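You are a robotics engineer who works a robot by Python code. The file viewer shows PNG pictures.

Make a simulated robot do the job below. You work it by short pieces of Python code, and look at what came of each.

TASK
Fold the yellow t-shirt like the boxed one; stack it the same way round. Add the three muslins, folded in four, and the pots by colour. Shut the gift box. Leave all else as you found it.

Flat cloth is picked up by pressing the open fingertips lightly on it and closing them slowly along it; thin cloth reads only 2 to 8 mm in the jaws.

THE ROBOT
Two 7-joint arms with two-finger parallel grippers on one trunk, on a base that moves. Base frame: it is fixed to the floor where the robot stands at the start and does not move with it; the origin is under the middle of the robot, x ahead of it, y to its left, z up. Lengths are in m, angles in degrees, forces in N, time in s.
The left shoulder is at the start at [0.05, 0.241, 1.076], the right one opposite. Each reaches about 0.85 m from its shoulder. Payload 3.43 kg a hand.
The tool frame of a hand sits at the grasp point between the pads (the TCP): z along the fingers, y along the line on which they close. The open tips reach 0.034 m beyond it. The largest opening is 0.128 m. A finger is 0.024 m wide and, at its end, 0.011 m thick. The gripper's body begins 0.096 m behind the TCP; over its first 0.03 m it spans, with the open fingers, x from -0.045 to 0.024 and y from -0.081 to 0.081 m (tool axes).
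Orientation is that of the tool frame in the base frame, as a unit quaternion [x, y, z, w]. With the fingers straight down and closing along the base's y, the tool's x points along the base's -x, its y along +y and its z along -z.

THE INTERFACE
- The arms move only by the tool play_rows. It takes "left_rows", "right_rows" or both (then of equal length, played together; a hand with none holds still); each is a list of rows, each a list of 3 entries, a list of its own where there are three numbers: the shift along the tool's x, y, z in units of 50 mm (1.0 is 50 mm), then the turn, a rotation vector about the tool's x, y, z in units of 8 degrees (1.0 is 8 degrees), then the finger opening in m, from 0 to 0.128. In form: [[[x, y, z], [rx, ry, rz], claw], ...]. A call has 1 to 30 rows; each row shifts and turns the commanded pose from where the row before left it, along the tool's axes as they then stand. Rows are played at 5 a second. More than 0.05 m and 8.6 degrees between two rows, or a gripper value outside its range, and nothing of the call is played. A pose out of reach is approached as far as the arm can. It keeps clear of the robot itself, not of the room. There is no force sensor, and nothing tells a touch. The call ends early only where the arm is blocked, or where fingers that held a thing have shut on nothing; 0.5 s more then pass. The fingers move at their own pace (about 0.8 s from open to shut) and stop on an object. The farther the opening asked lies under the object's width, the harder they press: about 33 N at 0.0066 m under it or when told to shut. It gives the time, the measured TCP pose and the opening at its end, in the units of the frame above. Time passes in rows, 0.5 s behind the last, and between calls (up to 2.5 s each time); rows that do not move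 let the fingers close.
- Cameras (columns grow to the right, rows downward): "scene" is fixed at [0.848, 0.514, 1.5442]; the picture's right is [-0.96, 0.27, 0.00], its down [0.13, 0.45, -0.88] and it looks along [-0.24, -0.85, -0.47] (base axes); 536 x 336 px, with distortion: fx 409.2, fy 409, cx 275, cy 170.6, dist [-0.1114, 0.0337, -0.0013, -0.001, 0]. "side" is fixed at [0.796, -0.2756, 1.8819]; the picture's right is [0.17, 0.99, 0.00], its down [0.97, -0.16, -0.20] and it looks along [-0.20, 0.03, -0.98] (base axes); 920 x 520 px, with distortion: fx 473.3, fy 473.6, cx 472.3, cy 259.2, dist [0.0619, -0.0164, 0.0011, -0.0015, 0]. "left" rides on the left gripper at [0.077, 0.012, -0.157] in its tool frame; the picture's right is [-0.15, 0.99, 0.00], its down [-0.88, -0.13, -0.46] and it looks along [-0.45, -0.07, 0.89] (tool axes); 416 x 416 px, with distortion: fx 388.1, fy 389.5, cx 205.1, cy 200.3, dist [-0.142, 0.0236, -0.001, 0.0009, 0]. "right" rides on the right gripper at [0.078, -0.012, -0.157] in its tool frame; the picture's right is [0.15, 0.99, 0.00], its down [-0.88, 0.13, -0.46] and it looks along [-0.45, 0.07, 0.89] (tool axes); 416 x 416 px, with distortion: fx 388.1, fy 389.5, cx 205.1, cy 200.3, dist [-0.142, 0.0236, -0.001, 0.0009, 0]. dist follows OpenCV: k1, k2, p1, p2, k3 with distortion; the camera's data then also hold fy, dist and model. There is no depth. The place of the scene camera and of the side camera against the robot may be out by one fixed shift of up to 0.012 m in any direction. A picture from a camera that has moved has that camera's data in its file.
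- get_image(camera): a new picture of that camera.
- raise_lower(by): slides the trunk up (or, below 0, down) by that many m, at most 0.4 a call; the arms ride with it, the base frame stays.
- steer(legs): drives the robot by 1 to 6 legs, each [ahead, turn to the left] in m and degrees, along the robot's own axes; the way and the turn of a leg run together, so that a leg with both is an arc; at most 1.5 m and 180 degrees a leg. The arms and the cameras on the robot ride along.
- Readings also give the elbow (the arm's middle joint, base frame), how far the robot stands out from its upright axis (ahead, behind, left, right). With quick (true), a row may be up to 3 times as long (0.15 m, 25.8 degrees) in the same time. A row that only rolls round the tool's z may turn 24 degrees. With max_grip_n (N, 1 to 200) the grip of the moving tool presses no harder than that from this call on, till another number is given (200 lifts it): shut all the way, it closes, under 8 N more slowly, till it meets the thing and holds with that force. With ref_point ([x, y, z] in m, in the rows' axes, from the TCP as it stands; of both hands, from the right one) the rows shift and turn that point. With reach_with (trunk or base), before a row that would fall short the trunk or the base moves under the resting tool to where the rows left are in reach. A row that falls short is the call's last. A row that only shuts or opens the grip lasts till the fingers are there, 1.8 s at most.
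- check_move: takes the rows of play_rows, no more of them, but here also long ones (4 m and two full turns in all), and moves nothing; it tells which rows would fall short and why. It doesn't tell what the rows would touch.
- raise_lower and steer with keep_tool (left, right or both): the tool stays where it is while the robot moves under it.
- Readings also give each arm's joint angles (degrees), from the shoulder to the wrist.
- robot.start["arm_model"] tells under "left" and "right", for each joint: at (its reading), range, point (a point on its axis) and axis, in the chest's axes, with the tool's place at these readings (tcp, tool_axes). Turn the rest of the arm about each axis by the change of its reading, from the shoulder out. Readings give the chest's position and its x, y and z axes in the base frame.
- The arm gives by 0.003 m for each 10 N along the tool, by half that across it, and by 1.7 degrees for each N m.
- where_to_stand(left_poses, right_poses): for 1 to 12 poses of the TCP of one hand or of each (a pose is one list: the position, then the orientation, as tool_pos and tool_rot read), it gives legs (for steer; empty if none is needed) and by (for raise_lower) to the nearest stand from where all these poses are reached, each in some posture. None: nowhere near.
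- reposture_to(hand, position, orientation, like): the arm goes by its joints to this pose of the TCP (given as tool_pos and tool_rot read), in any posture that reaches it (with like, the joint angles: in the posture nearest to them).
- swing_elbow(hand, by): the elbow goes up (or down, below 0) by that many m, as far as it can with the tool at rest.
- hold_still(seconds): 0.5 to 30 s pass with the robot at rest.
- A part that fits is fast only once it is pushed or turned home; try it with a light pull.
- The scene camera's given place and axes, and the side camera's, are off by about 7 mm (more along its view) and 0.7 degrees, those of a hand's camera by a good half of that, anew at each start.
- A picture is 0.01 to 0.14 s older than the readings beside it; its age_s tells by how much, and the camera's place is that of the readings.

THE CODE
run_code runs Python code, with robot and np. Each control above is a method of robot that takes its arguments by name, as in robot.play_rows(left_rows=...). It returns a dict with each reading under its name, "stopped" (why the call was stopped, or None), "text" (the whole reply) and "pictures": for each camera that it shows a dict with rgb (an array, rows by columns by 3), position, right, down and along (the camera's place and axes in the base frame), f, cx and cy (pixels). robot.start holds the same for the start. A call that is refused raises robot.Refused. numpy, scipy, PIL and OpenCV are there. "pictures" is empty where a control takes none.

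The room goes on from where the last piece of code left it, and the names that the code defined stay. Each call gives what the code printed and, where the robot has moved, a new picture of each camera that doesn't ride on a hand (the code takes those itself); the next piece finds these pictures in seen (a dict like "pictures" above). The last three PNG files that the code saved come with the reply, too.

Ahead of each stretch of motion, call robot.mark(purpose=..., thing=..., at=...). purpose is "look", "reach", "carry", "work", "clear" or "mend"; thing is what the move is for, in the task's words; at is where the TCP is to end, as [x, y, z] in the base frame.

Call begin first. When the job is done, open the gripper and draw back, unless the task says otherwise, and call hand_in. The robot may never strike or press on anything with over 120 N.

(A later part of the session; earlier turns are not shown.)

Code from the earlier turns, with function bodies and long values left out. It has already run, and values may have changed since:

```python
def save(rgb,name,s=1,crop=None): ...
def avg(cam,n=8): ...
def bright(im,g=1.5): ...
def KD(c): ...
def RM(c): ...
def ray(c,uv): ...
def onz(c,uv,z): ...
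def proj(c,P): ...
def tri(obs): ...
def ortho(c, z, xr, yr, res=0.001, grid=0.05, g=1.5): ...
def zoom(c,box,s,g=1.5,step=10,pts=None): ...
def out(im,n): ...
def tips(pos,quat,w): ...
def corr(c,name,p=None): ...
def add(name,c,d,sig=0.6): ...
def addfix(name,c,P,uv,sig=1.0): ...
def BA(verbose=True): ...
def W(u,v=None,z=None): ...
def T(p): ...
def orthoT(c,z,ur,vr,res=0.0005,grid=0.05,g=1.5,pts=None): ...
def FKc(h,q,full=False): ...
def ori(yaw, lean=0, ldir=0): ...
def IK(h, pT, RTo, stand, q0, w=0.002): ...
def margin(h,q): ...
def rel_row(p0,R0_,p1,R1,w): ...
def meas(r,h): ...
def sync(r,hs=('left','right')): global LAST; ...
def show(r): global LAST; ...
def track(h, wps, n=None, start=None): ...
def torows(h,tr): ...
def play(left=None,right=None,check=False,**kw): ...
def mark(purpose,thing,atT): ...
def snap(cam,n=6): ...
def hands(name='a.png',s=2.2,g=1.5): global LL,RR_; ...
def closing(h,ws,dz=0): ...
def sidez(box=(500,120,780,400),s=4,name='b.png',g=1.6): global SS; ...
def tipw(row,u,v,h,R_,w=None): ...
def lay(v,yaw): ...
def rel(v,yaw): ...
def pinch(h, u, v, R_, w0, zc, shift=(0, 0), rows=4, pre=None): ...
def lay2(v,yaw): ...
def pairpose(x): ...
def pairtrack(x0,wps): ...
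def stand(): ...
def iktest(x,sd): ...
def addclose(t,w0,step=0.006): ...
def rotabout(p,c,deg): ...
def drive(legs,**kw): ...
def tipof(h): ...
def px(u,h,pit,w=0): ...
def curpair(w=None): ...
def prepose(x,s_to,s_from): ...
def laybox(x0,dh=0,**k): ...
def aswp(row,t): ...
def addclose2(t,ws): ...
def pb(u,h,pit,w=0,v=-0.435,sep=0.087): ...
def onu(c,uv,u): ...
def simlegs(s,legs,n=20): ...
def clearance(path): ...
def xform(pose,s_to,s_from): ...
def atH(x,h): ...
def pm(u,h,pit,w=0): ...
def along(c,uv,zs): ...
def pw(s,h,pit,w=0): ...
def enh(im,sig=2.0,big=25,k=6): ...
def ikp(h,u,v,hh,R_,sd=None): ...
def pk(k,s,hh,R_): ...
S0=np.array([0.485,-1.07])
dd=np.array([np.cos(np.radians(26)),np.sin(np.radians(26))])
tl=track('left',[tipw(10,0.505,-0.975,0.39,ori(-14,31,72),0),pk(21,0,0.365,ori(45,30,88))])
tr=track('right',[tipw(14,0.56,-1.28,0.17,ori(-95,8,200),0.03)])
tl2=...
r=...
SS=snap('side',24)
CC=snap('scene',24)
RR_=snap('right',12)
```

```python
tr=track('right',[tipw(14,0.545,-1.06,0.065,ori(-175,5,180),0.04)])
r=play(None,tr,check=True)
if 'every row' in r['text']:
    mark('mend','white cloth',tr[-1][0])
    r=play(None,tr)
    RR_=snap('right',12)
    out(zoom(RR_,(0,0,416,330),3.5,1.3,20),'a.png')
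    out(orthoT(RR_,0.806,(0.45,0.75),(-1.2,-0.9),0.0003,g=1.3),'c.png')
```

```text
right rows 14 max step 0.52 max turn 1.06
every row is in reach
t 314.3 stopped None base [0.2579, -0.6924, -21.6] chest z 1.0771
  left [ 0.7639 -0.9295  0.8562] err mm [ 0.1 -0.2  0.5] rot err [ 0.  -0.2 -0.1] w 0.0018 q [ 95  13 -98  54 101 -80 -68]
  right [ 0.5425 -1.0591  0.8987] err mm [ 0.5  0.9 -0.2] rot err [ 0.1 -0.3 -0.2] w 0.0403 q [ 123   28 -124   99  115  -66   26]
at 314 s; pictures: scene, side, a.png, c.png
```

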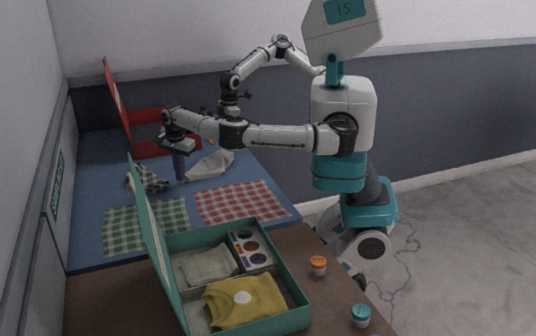

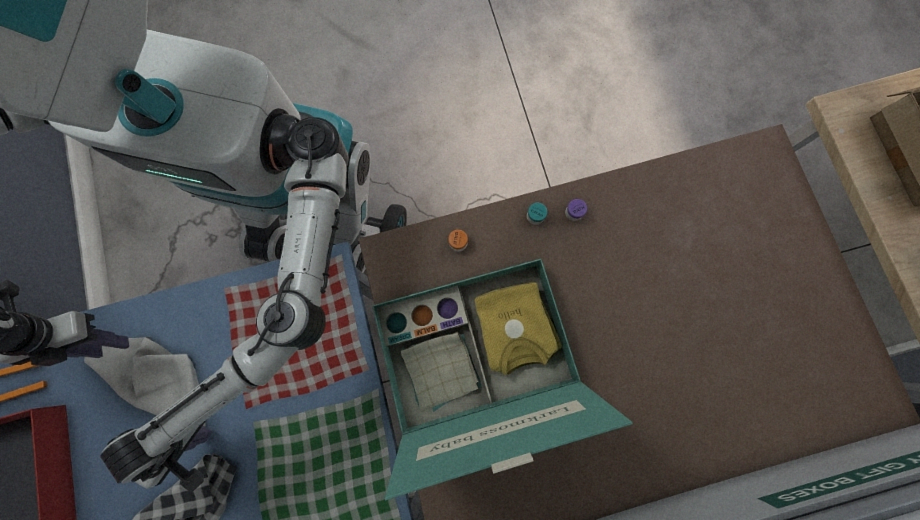

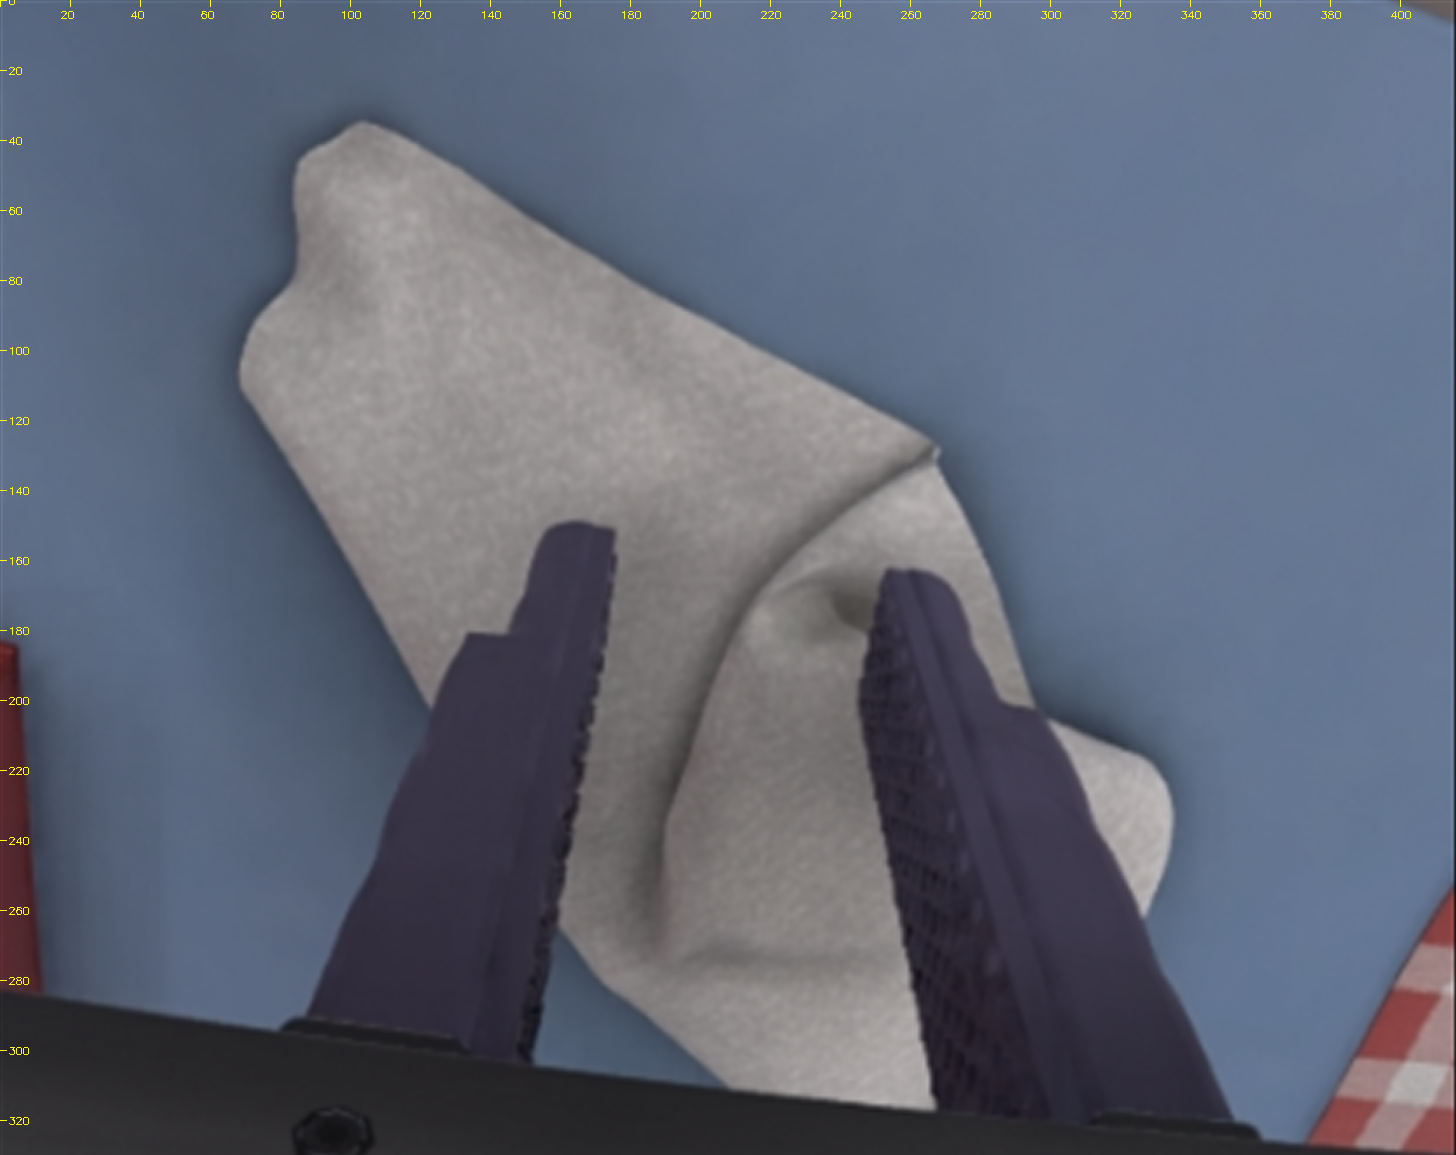

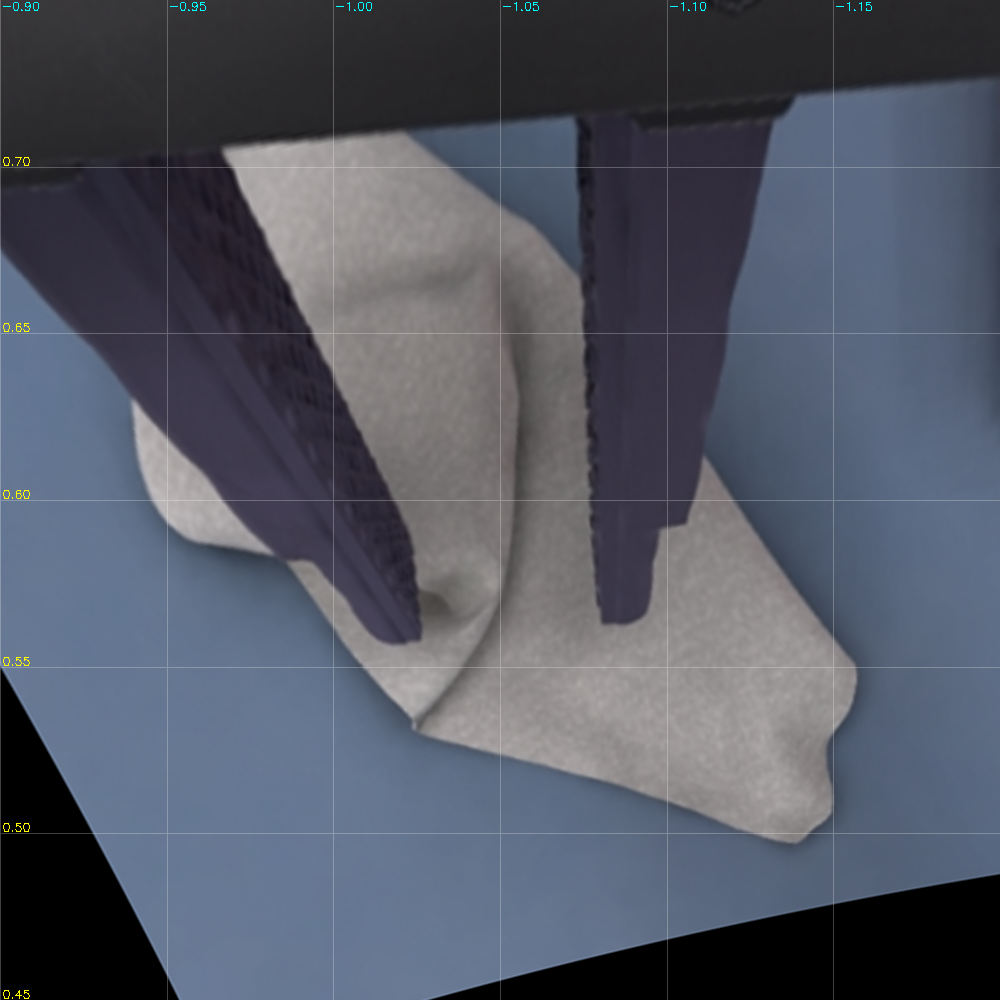

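```python
q=(0.5185,-1.090);R2=ori(-197,2,-17)
tr=track('right',[tipw(6,q[0],q[1],0.014,ori(-195,2,-17),0.034),tipw(9,q[0],q[1],-0.0012,R2,0.034)])
mark('mend','white cloth',tr[-1][0])
r=play(None,addclose2(tr,[0.029,0.024,0.019,0.013,0.007,0,0]))
hands('b.png')
if r['right_gripper_width']>0.0008:
    tl=track('left',[tipw(5,0.768,-0.94,0.10,ori(35,15,110),0),tipw(16,0.822,-1.02,0.265,ori(15,36,128),0)])
    tr=track('right',[tipw(5,0.524,-1.10,0.085,ori(-193,3,150),0),tipw(16,0.577,-1.198,0.265,ori(-185,14,130),0)])
    print([round(np.linalg.norm((a[0]+a[1].apply([0,0,.034]))-(b[0]+b[1].apply([0,0,.034]))),3) for a,b in zip(tl,tr)])
    r=play(tl,tr,check=True)
    if 'every row' in r['text']:
        r=play(tl,tr)
        hands()
        CC=snap('scene',12);out(zoom(CC,(120,70,260,200),8,1.4,10),'c.png')
```

```text
t 324.3 stopped None base [0.2579, -0.6924, -21.6] chest z 1.0773
  left [ 0.7638 -0.9293  0.8565] err mm [0.  0.1 0.8] rot err [ 0.  -0.2 -0.1] w 0.0018 q [ 95  13 -98  54 101 -80 -68]
  right [ 0.5208 -1.0896  0.8349] err mm [1.1 0.7 2.1] rot err [-0.1 -0.5  0. ] w 0.0077 q [ 114   31 -124   96  110  -69   44]
[np.float64(0.291), np.float64(0.291), np.float64(0.292), np.float64(0.292), np.float64(0.292), np.float64(0.293), np.float64(0.294), np.float64(0.295), np.float64(0.297), np.float64(0.298), np.float64(0.299), np.float64(0.3), np.float64(0.301), np.float64(0.302), np.float64(0.303), np.float64(0.303)]
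left rows 16 max step 0.44 max turn 0.46
right rows 16 max step 0.5 max turn 0.21
every row is in reach
t 328.0 stopped None base [0.2579, -0.6924, -21.6] chest z 1.0766
  left [ 0.81   -1.0049  1.0934] err mm [ 0.3 -0.6  0.9] rot err [0.2 0.  0. ] w 0.0018 q [112  10 -90  49  94 -73 -96]
  right [ 0.5714 -1.1906  1.0973] err mm [-0.4  1.1 -0.7] rot err [-0.1 -0.1 -0. ] w 0.0077 q [ 132   28 -115   69  113  -93   12]
at 328 s; pictures: scene, side, b.png, a.png, c.png
```

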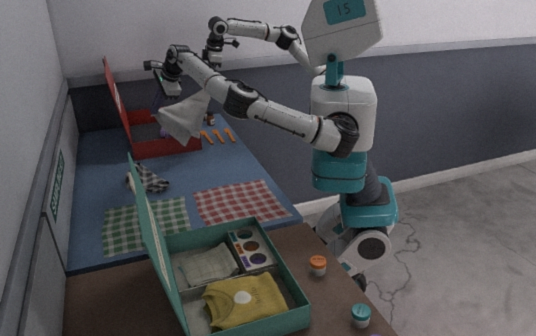

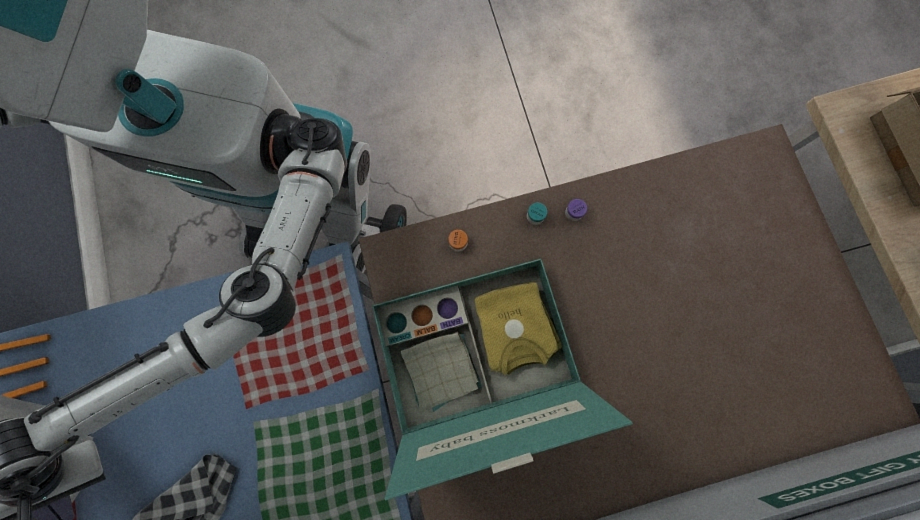

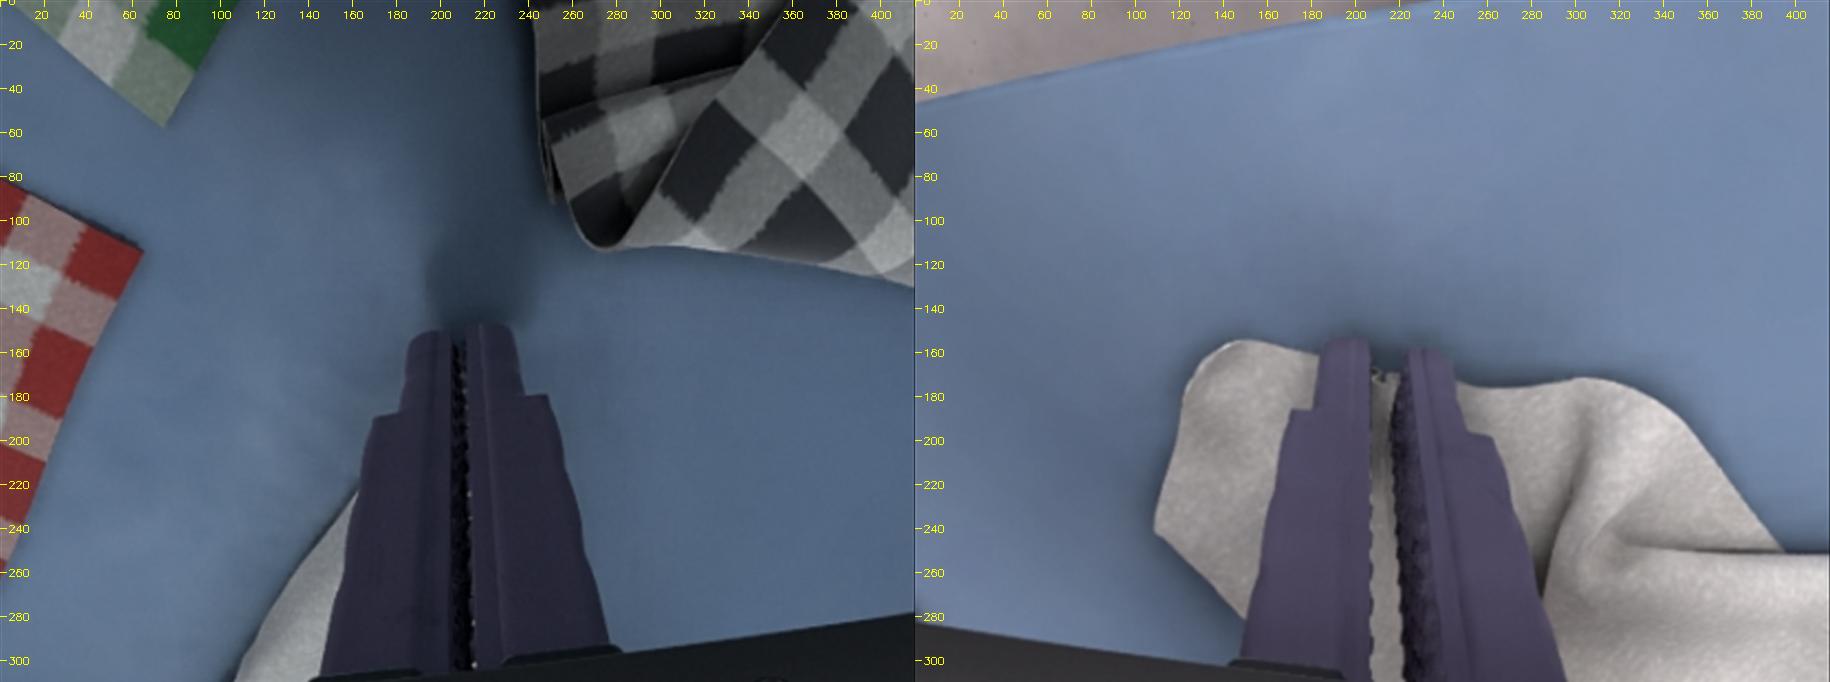

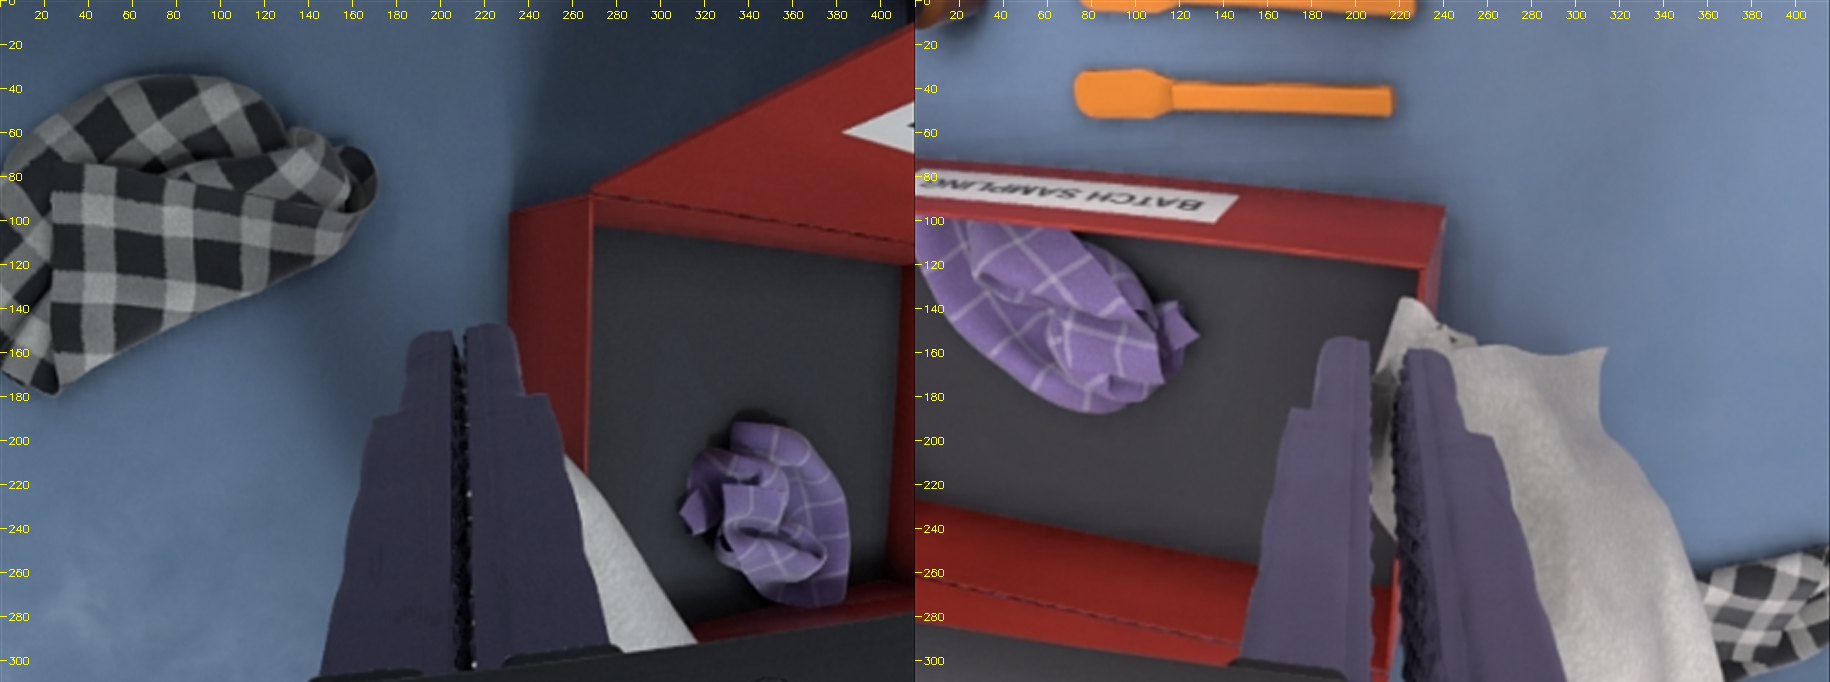

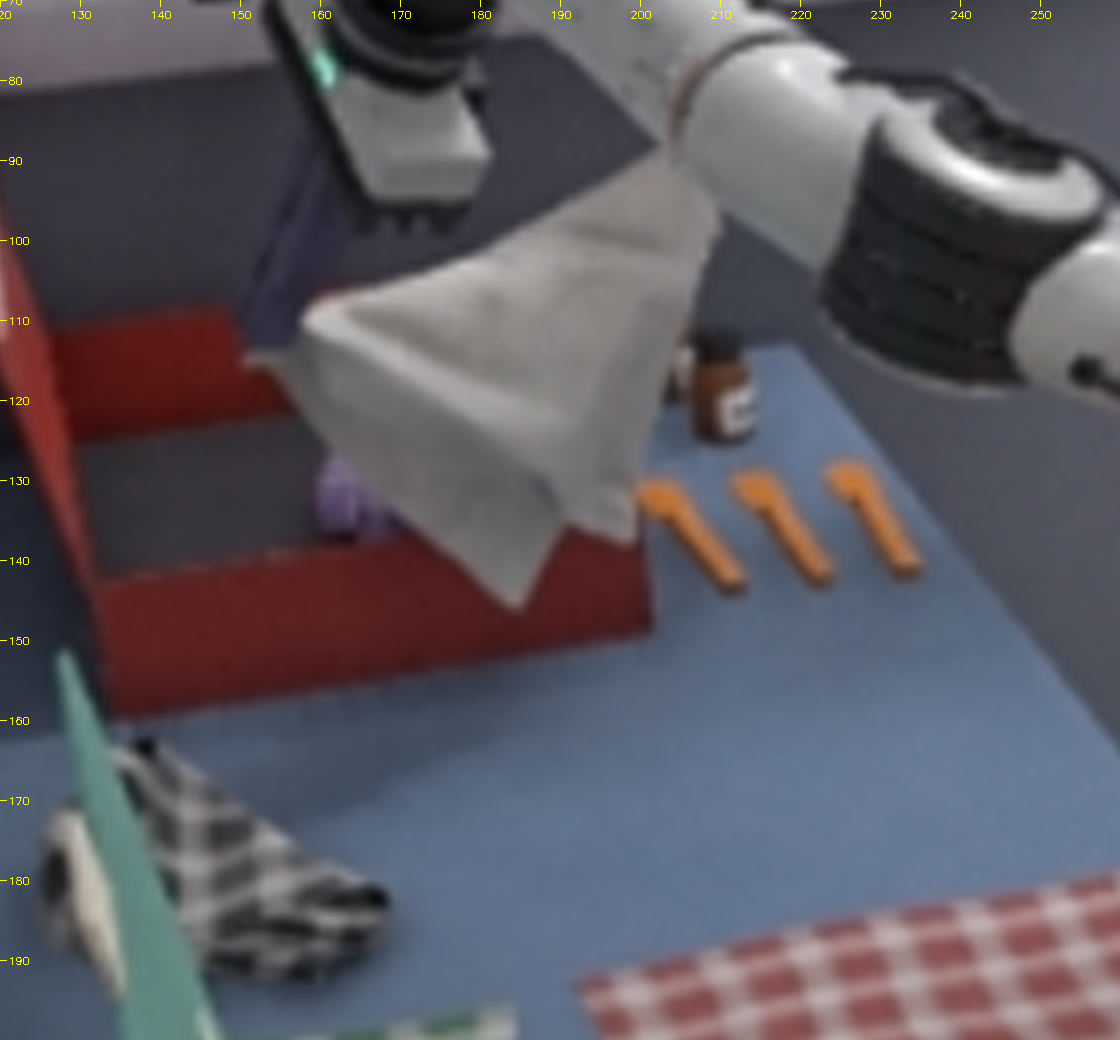

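```python
for i in range(6): _=robot.get_image(camera='right')
LL=snap('left',6);RR_=snap('right',8);CC=snap('scene',12);SS=snap('side',8)
out(zoom(RR_,(190,110,416,330),5,1.3,10),'a.png')
out(zoom(SS,(0,380,140,520),8,1.6,10),'b.png')
out(zoom(CC,(140,80,220,160),13,1.5,10),'c.png')
tp=tipof('left');tq=tipof('right')
p,e=tri([(RR_,(314,158)),(CC,(199,138.5))]);p=T(p);print(p,e,np.linalg.norm(p-tp),np.linalg.norm(p-tq))
for z in(0.84,0.86,0.88,0.9,0.92):
    p=T(onz(CC,np.array([184.5,146.5]),z));print(p,np.linalg.norm(p-tp).round(3),np.linalg.norm(p-tq).round(3),proj(RR_,W(p)),proj(SS,W(p)))
```

```text
[ 0.6468 -1.1205  0.8881] [array([ 0.7, -1.4]), array([-0.4, -0.1])] 0.2684851204347298 0.20530561050011104
[ 0.7014 -1.1703  0.84  ] 0.296 0.259 [261.862  171.6284] [ 69.8681 441.0673]
[ 0.7072 -1.1257  0.86  ] 0.258 0.253 [298.4897 190.6103] [ 85.9794 438.8839]
[ 0.7131 -1.081   0.88  ] 0.223 0.258 [337.4865 211.0153] [102.6444 436.6236]
[ 0.7189 -1.0364  0.9   ] 0.195 0.271 [378.5949 232.7518] [119.887  434.2842]
[ 0.7247 -0.9918  0.92  ] 0.177 0.292 [421.3921 255.6407] [137.7332 431.8637]
at 328 s; pictures: a.png, b.png, c.png
```

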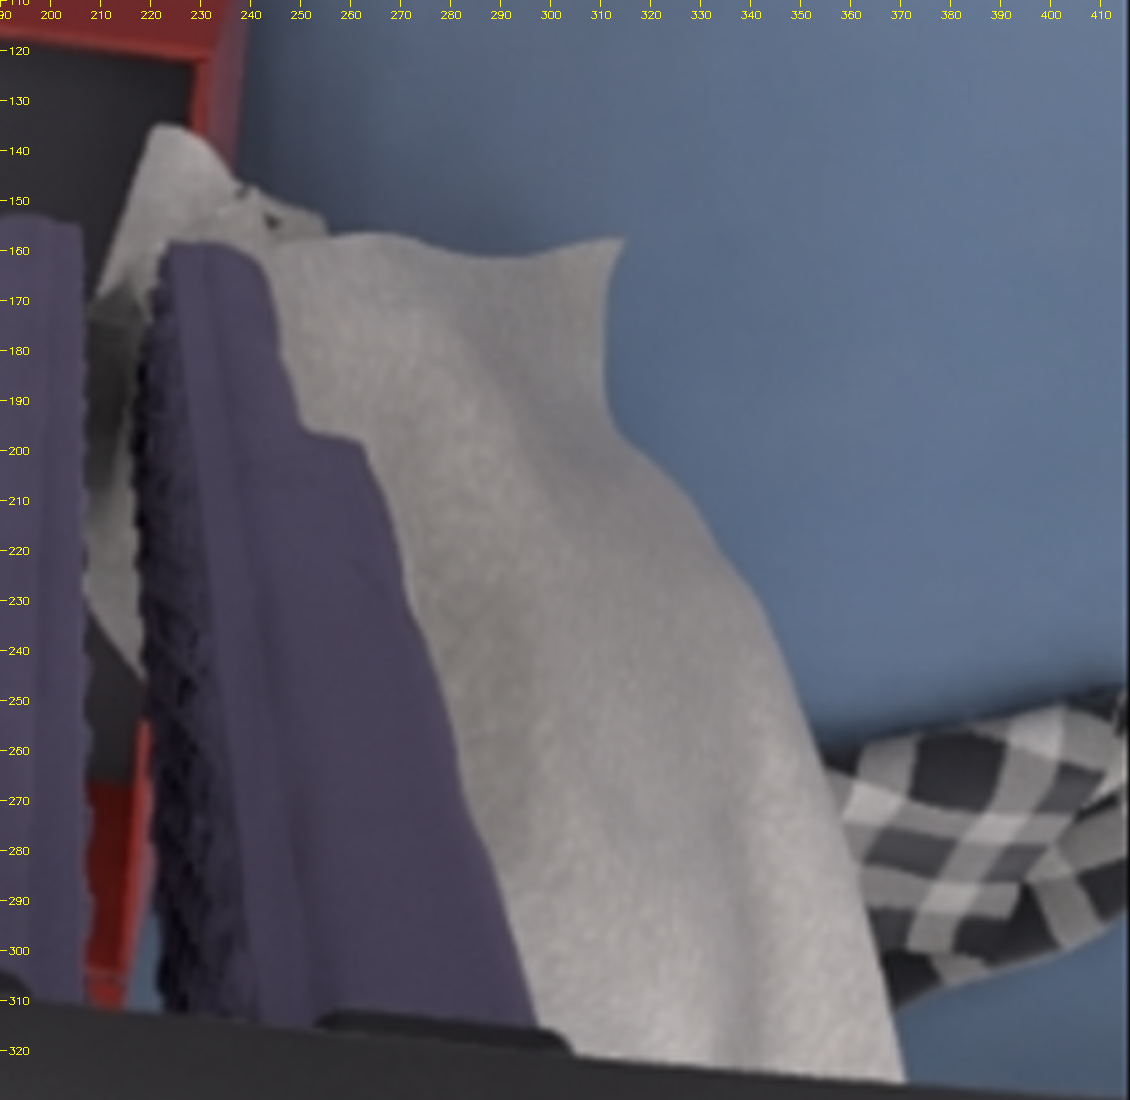

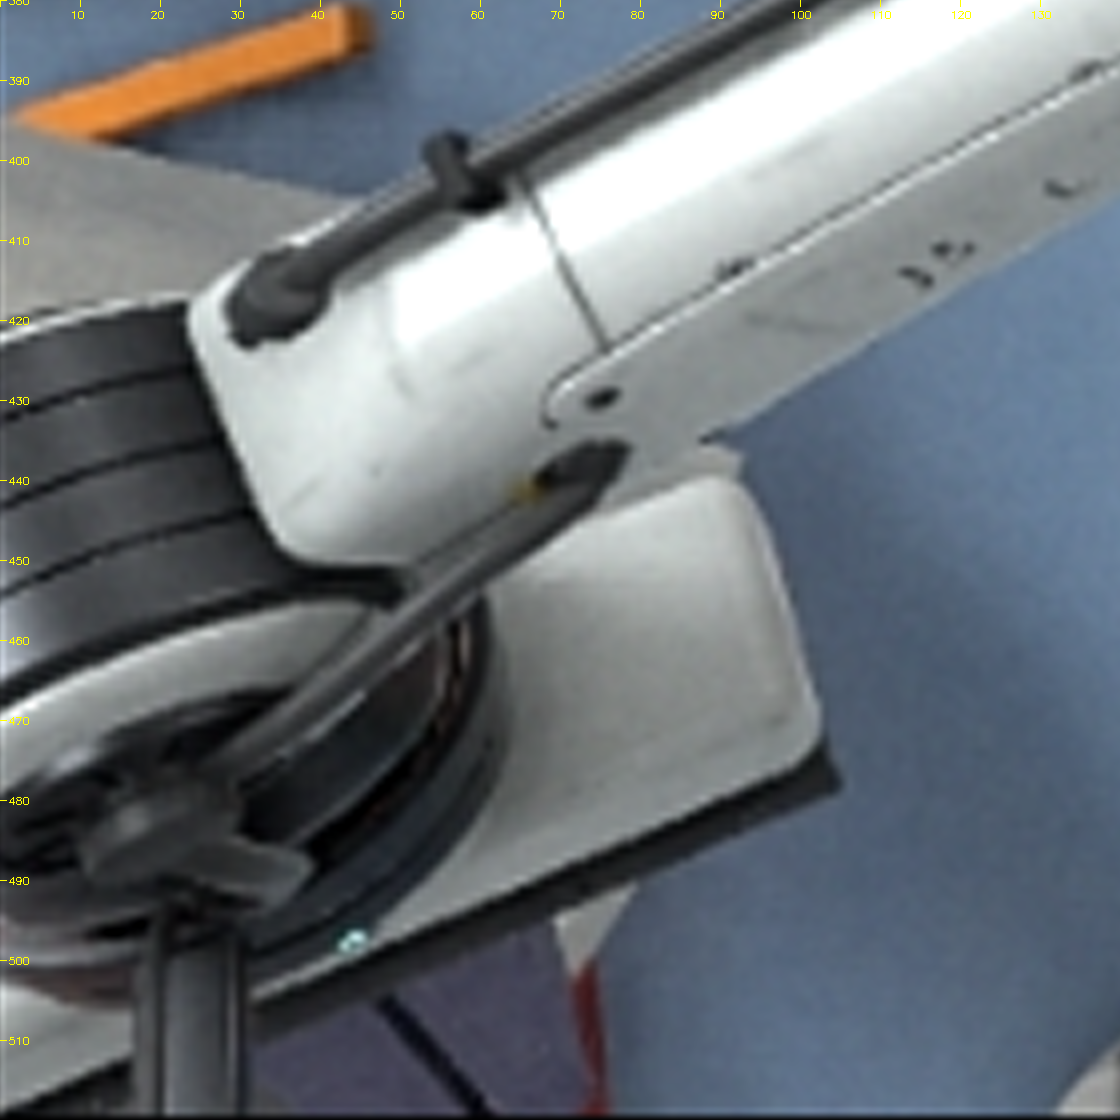

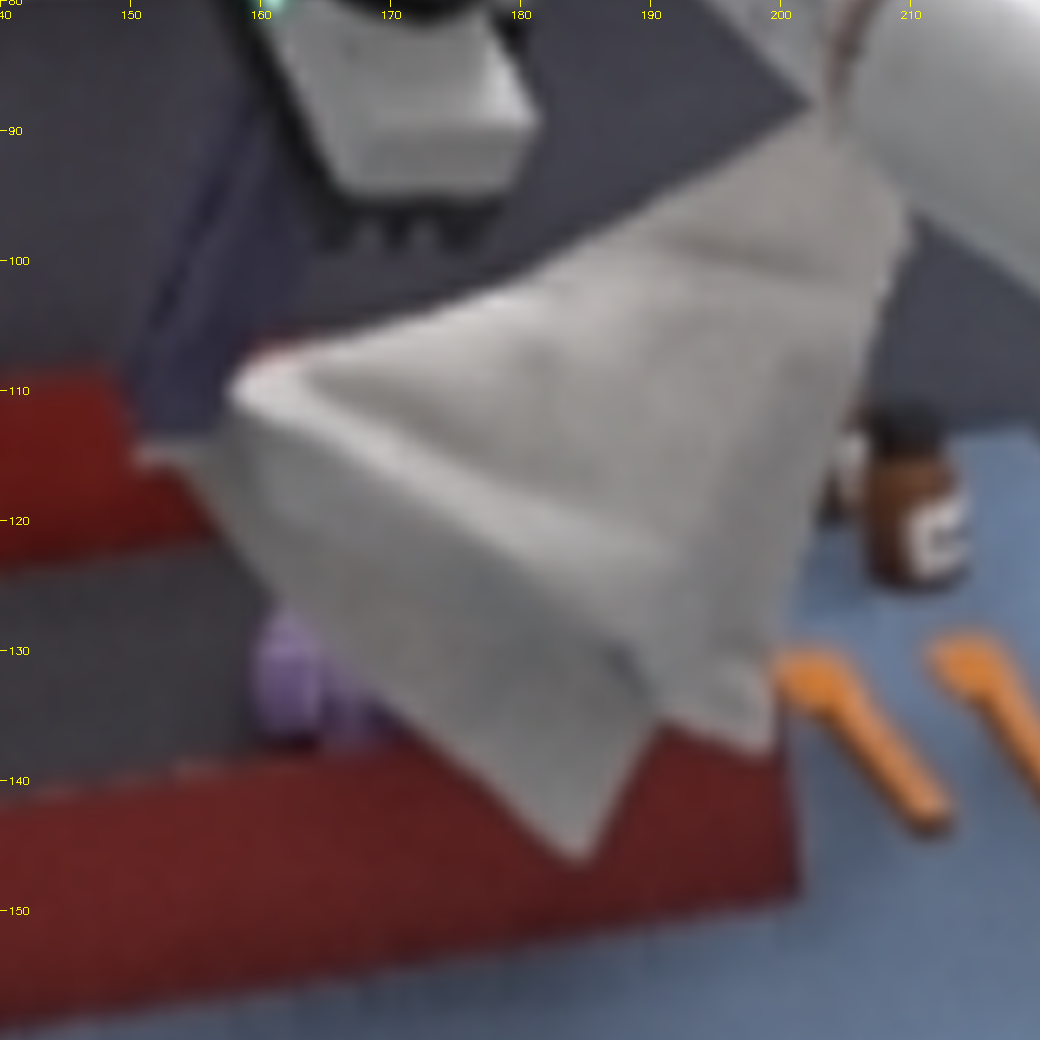

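```python
nn=np.array([-0.588,0.809]);a0=tipof('left')[:2];b0=tipof('right')[:2]
pth=[(4,0.004,0.208),(6,0.02,0.192),(9,0.066,0.174),(12,0.12,0.136)]
tl=track('left',[tipw(k,*(a0+s*nn),hh,ori(15,36-k,128),0) for k,s,hh in pth]+[tipw(15,*(a0+0.162*nn),0.09,ori(15,20,128),0),tipw(19,*(a0+0.183*nn),0.055,ori(15,16,128),0)])
tr=track('right',[tipw(k,*(b0+s*nn),hh,ori(-185,14,130),0) for k,s,hh in pth]+[tipw(15,*(b0+0.168*nn),0.082,ori(-185,13,130),0),tipw(19,*(b0+0.197*nn+[0.004,0.003]),0.025,ori(-185,12,130),0)])
r=play(tl,tr,check=True)
if 'every row' in r['text']:
    mark('mend','white cloth',tl[-1][0])
    r=play(tl,tr)
    hands()
    SS=snap('side',12);CC=snap('scene',12)
    out(np.hstack([orthoT(SS,0.802,(0.40,0.80),(-1.22,-0.82),0.0005),orthoT(CC,0.802,(0.40,0.80),(-1.22,-0.82),0.0005)]),'c.png')
```

```text
left rows 19 max step 0.45 max turn 0.18
right rows 19 max step 0.51 max turn 0.05
every row is in reach
t 332.6 stopped None base [0.2579, -0.6924, -21.6] chest z 1.0759
  left [ 0.709  -0.8648  0.8881] err mm [ 0.4 -0.3  0.4] rot err [ 0.2 -0.1 -0.1] w 0.0018 q [ 104   34 -102   96   91  -72  -74]
  right [ 0.4612 -1.0299  0.8574] err mm [ 0.5  0.3 -0.9] rot err [ 0.   0.1 -0.2] w 0.0077 q [ 124   31 -124  124   95  -66   63]
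at 333 s; pictures: scene, side, a.png, c.png
```

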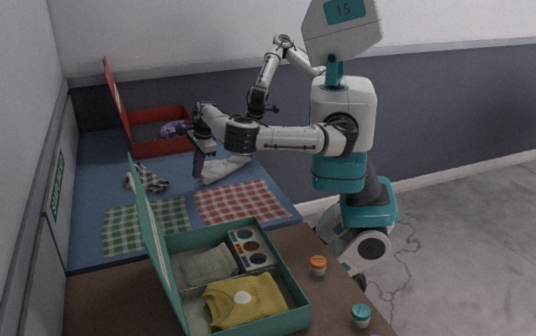

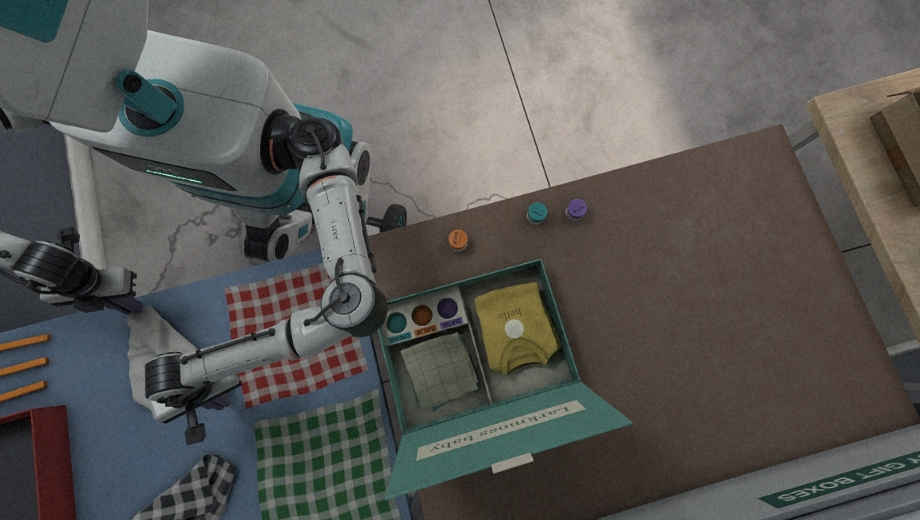

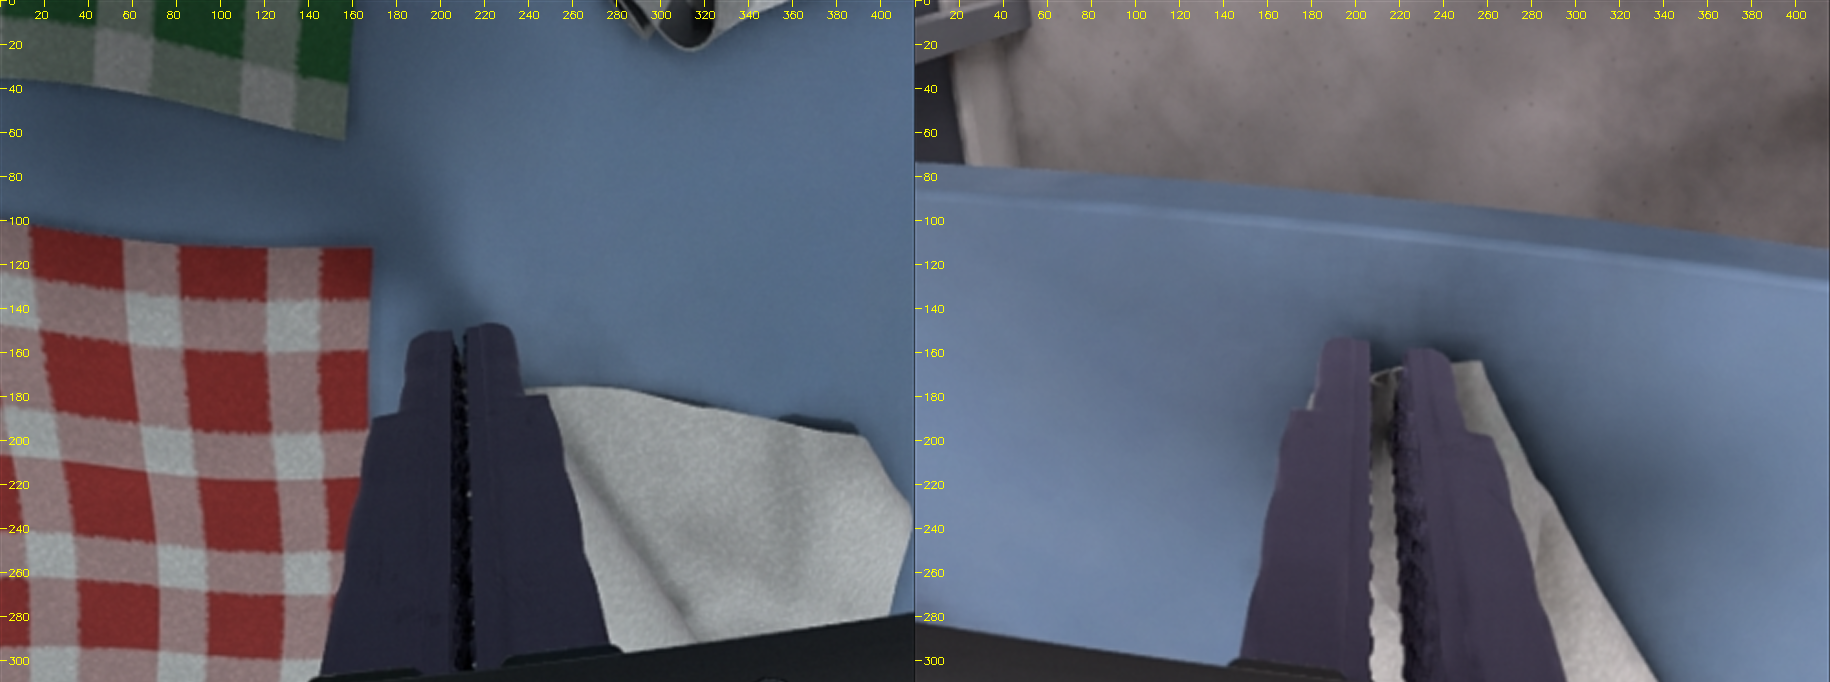

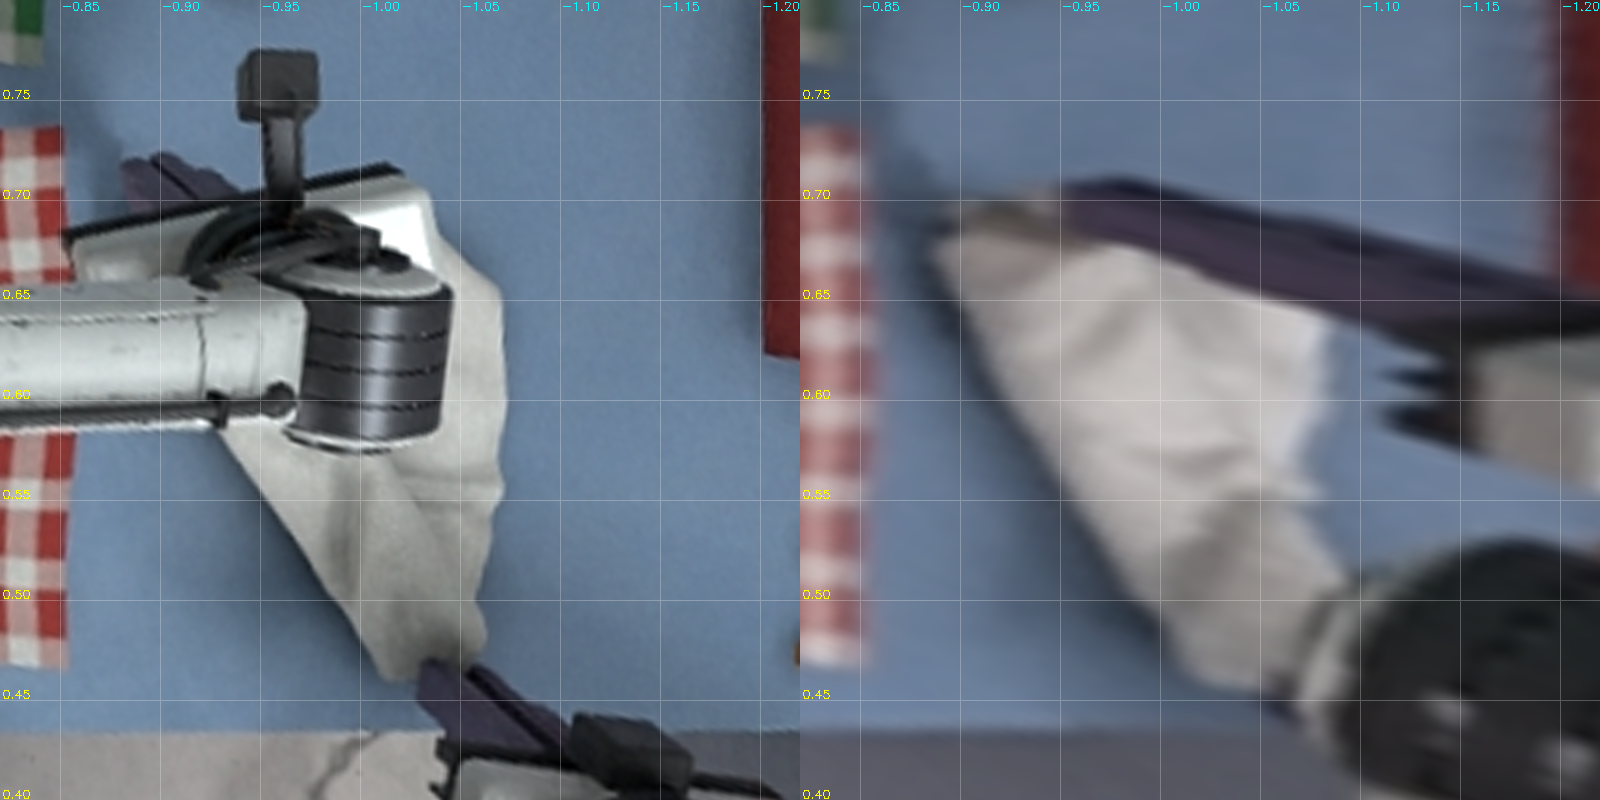

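```python
LL=snap('left',12);SS=snap('side',20);CC=snap('scene',20)
out(zoom(LL,(220,150,416,300),7,1.7,10),'a.png')
out(zoom(SS,(110,290,200,430),8,1.45,10),'b.png')
for a in((392,199),(414,235),(404,280)):
    print(a,[ (z,T(onz(LL,np.array(a,float),z))[:2].round(3),proj(SS,onz(LL,np.array(a,float),z)).round(1)) for z in(0.802,0.812,0.822)])
out(orthoT(LL,0.806,(0.55,0.75),(-1.12,-0.85),0.0003),'c.png')
```

```text
(392, 199) [(0.802, array([ 0.684, -1.042]), array([149.2, 410.4])), (0.812, array([ 0.687, -1.033]), array([150.7, 411.1])), (0.822, array([ 0.69 , -1.024]), array([152.1, 411.9]))]
(414, 235) [(0.802, array([ 0.652, -1.075]), array([130.6, 399.9])), (0.812, array([ 0.656, -1.065]), array([132.6, 401. ])), (0.822, array([ 0.66 , -1.055]), array([134.7, 402. ]))]
(404, 280) [(0.802, array([ 0.608, -1.078]), array([126.5, 379.6])), (0.812, array([ 0.614, -1.068]), array([128.6, 381.3])), (0.822, array([ 0.62 , -1.058]), array([130.8, 382.9]))]
at 333 s; pictures: a.png, b.png, c.png
```

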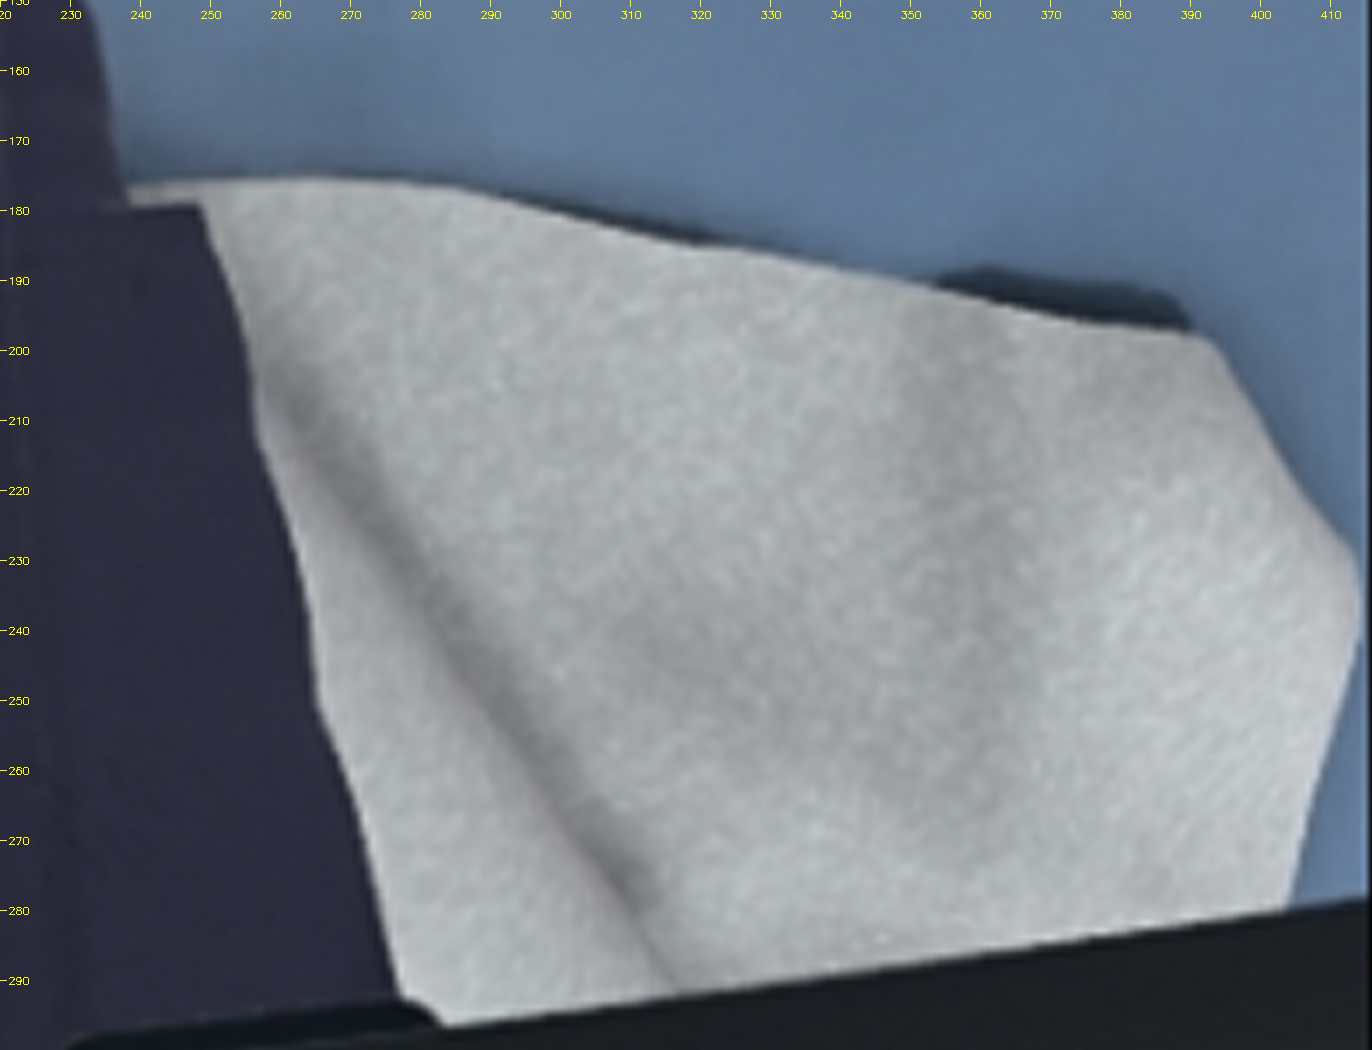

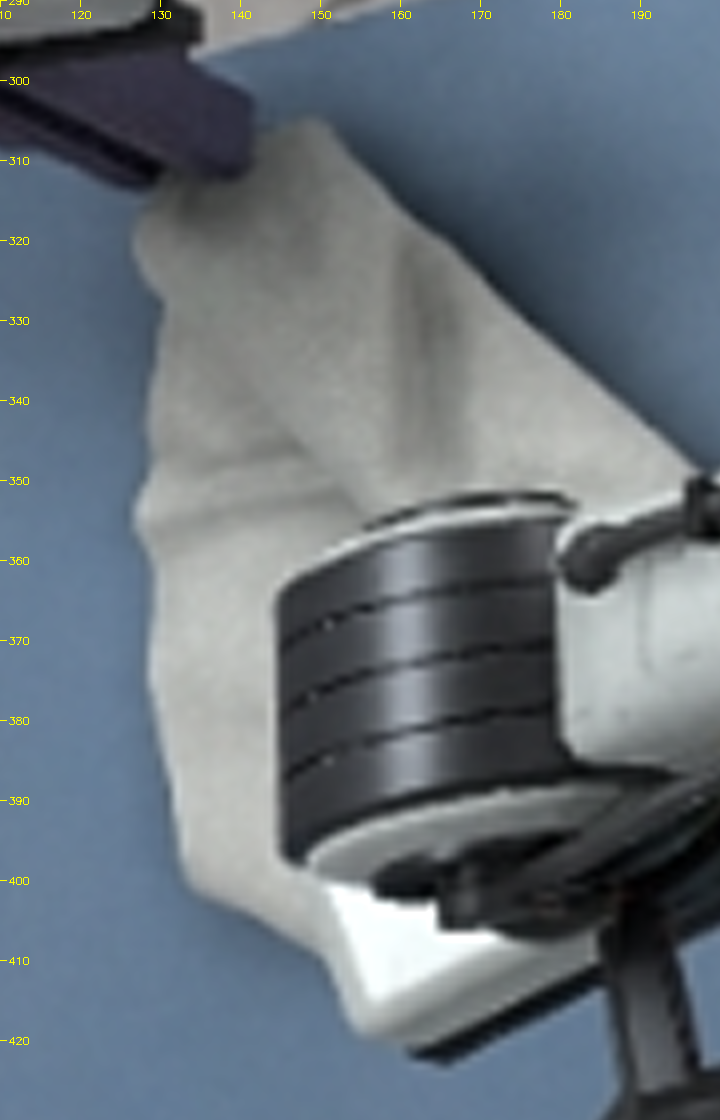

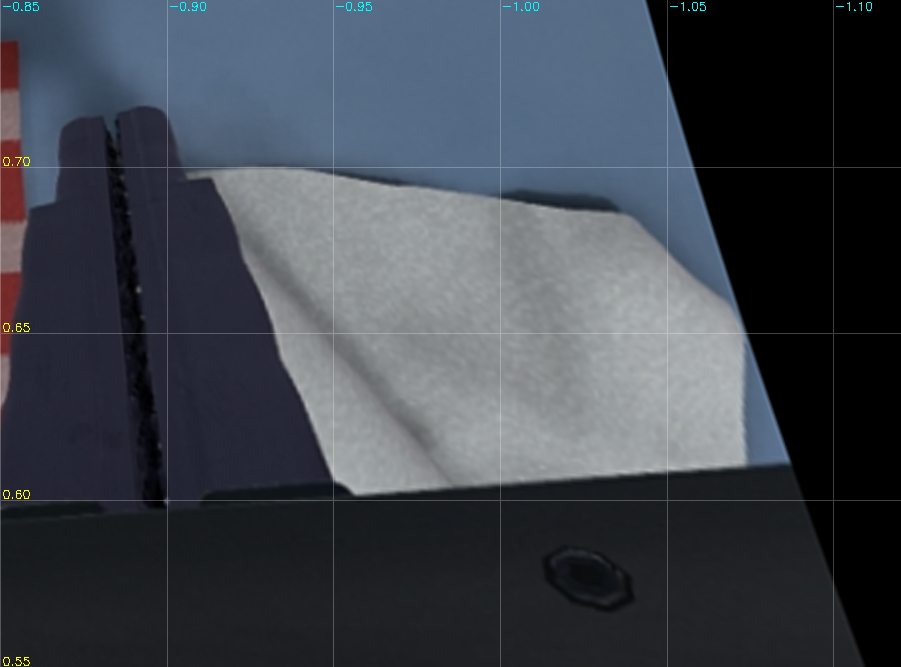

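```python
aa=np.array([-0.809,-0.588])*0.035
pth=[(5,0.205,0.15,24),(9,0.222,0.21,30),(12,0.205,0.19,32),(15,0.15,0.16,33),(18,0.10,0.115,33)]
tl=track('left',[tipw(k,*(a0+aa*min(1,k/9)+s*nn),hh,ori(15,ln,128),0) for k,s,hh,ln in pth]+[tipw(21,*(a0+aa+0.066*nn),0.075,ori(15,31,128),0),tipw(24,*(a0+aa+0.052*nn),0.05,ori(15,29,128),0)])
tr=track('right',[tipw(k,*(b0+aa*min(1,k/9)+s*nn),hh,ori(-185,13,130),0) for k,s,hh,ln in pth]+[tipw(21,*(b0+aa+0.064*nn),0.065,ori(-185,13,130),0),tipw(24,*(b0+aa+0.047*nn+[0.004,0.003]),0.026,ori(-185,12,130),0)])
r=play(tl,tr,check=True)
if 'every row' in r['text']:
    mark('mend','white cloth',tl[-1][0])
    r=play(tl,tr)
    hands()
    SS=snap('side',12);CC=snap('scene',12)
    out(np.hstack([orthoT(SS,0.802,(0.40,0.80),(-1.22,-0.82),0.0005),orthoT(CC,0.802,(0.40,0.80),(-1.22,-0.82),0.0005)]),'c.png')
```

```text
left rows 24 max step 0.52 max turn 0.26
right rows 24 max step 0.66 max turn 0.06
every row is in reach
t 337.9 stopped None base [0.2579, -0.6924, -21.6] chest z 1.0773
  left [ 0.752  -0.9858  0.8801] err mm [-0.9 -0.3  0.4] rot err [-0.1  0.  -0.2] w 0.0018 q [  99   18 -102   77   82  -59  -74]
  right [ 0.5205 -1.1711  0.8587] err mm [-0.   1.1 -0.6] rot err [ 0.1 -0.4  0.1] w 0.0077 q [ 116   42 -123  102   94  -69   33]
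at 338 s; pictures: scene, side, a.png, c.png
```

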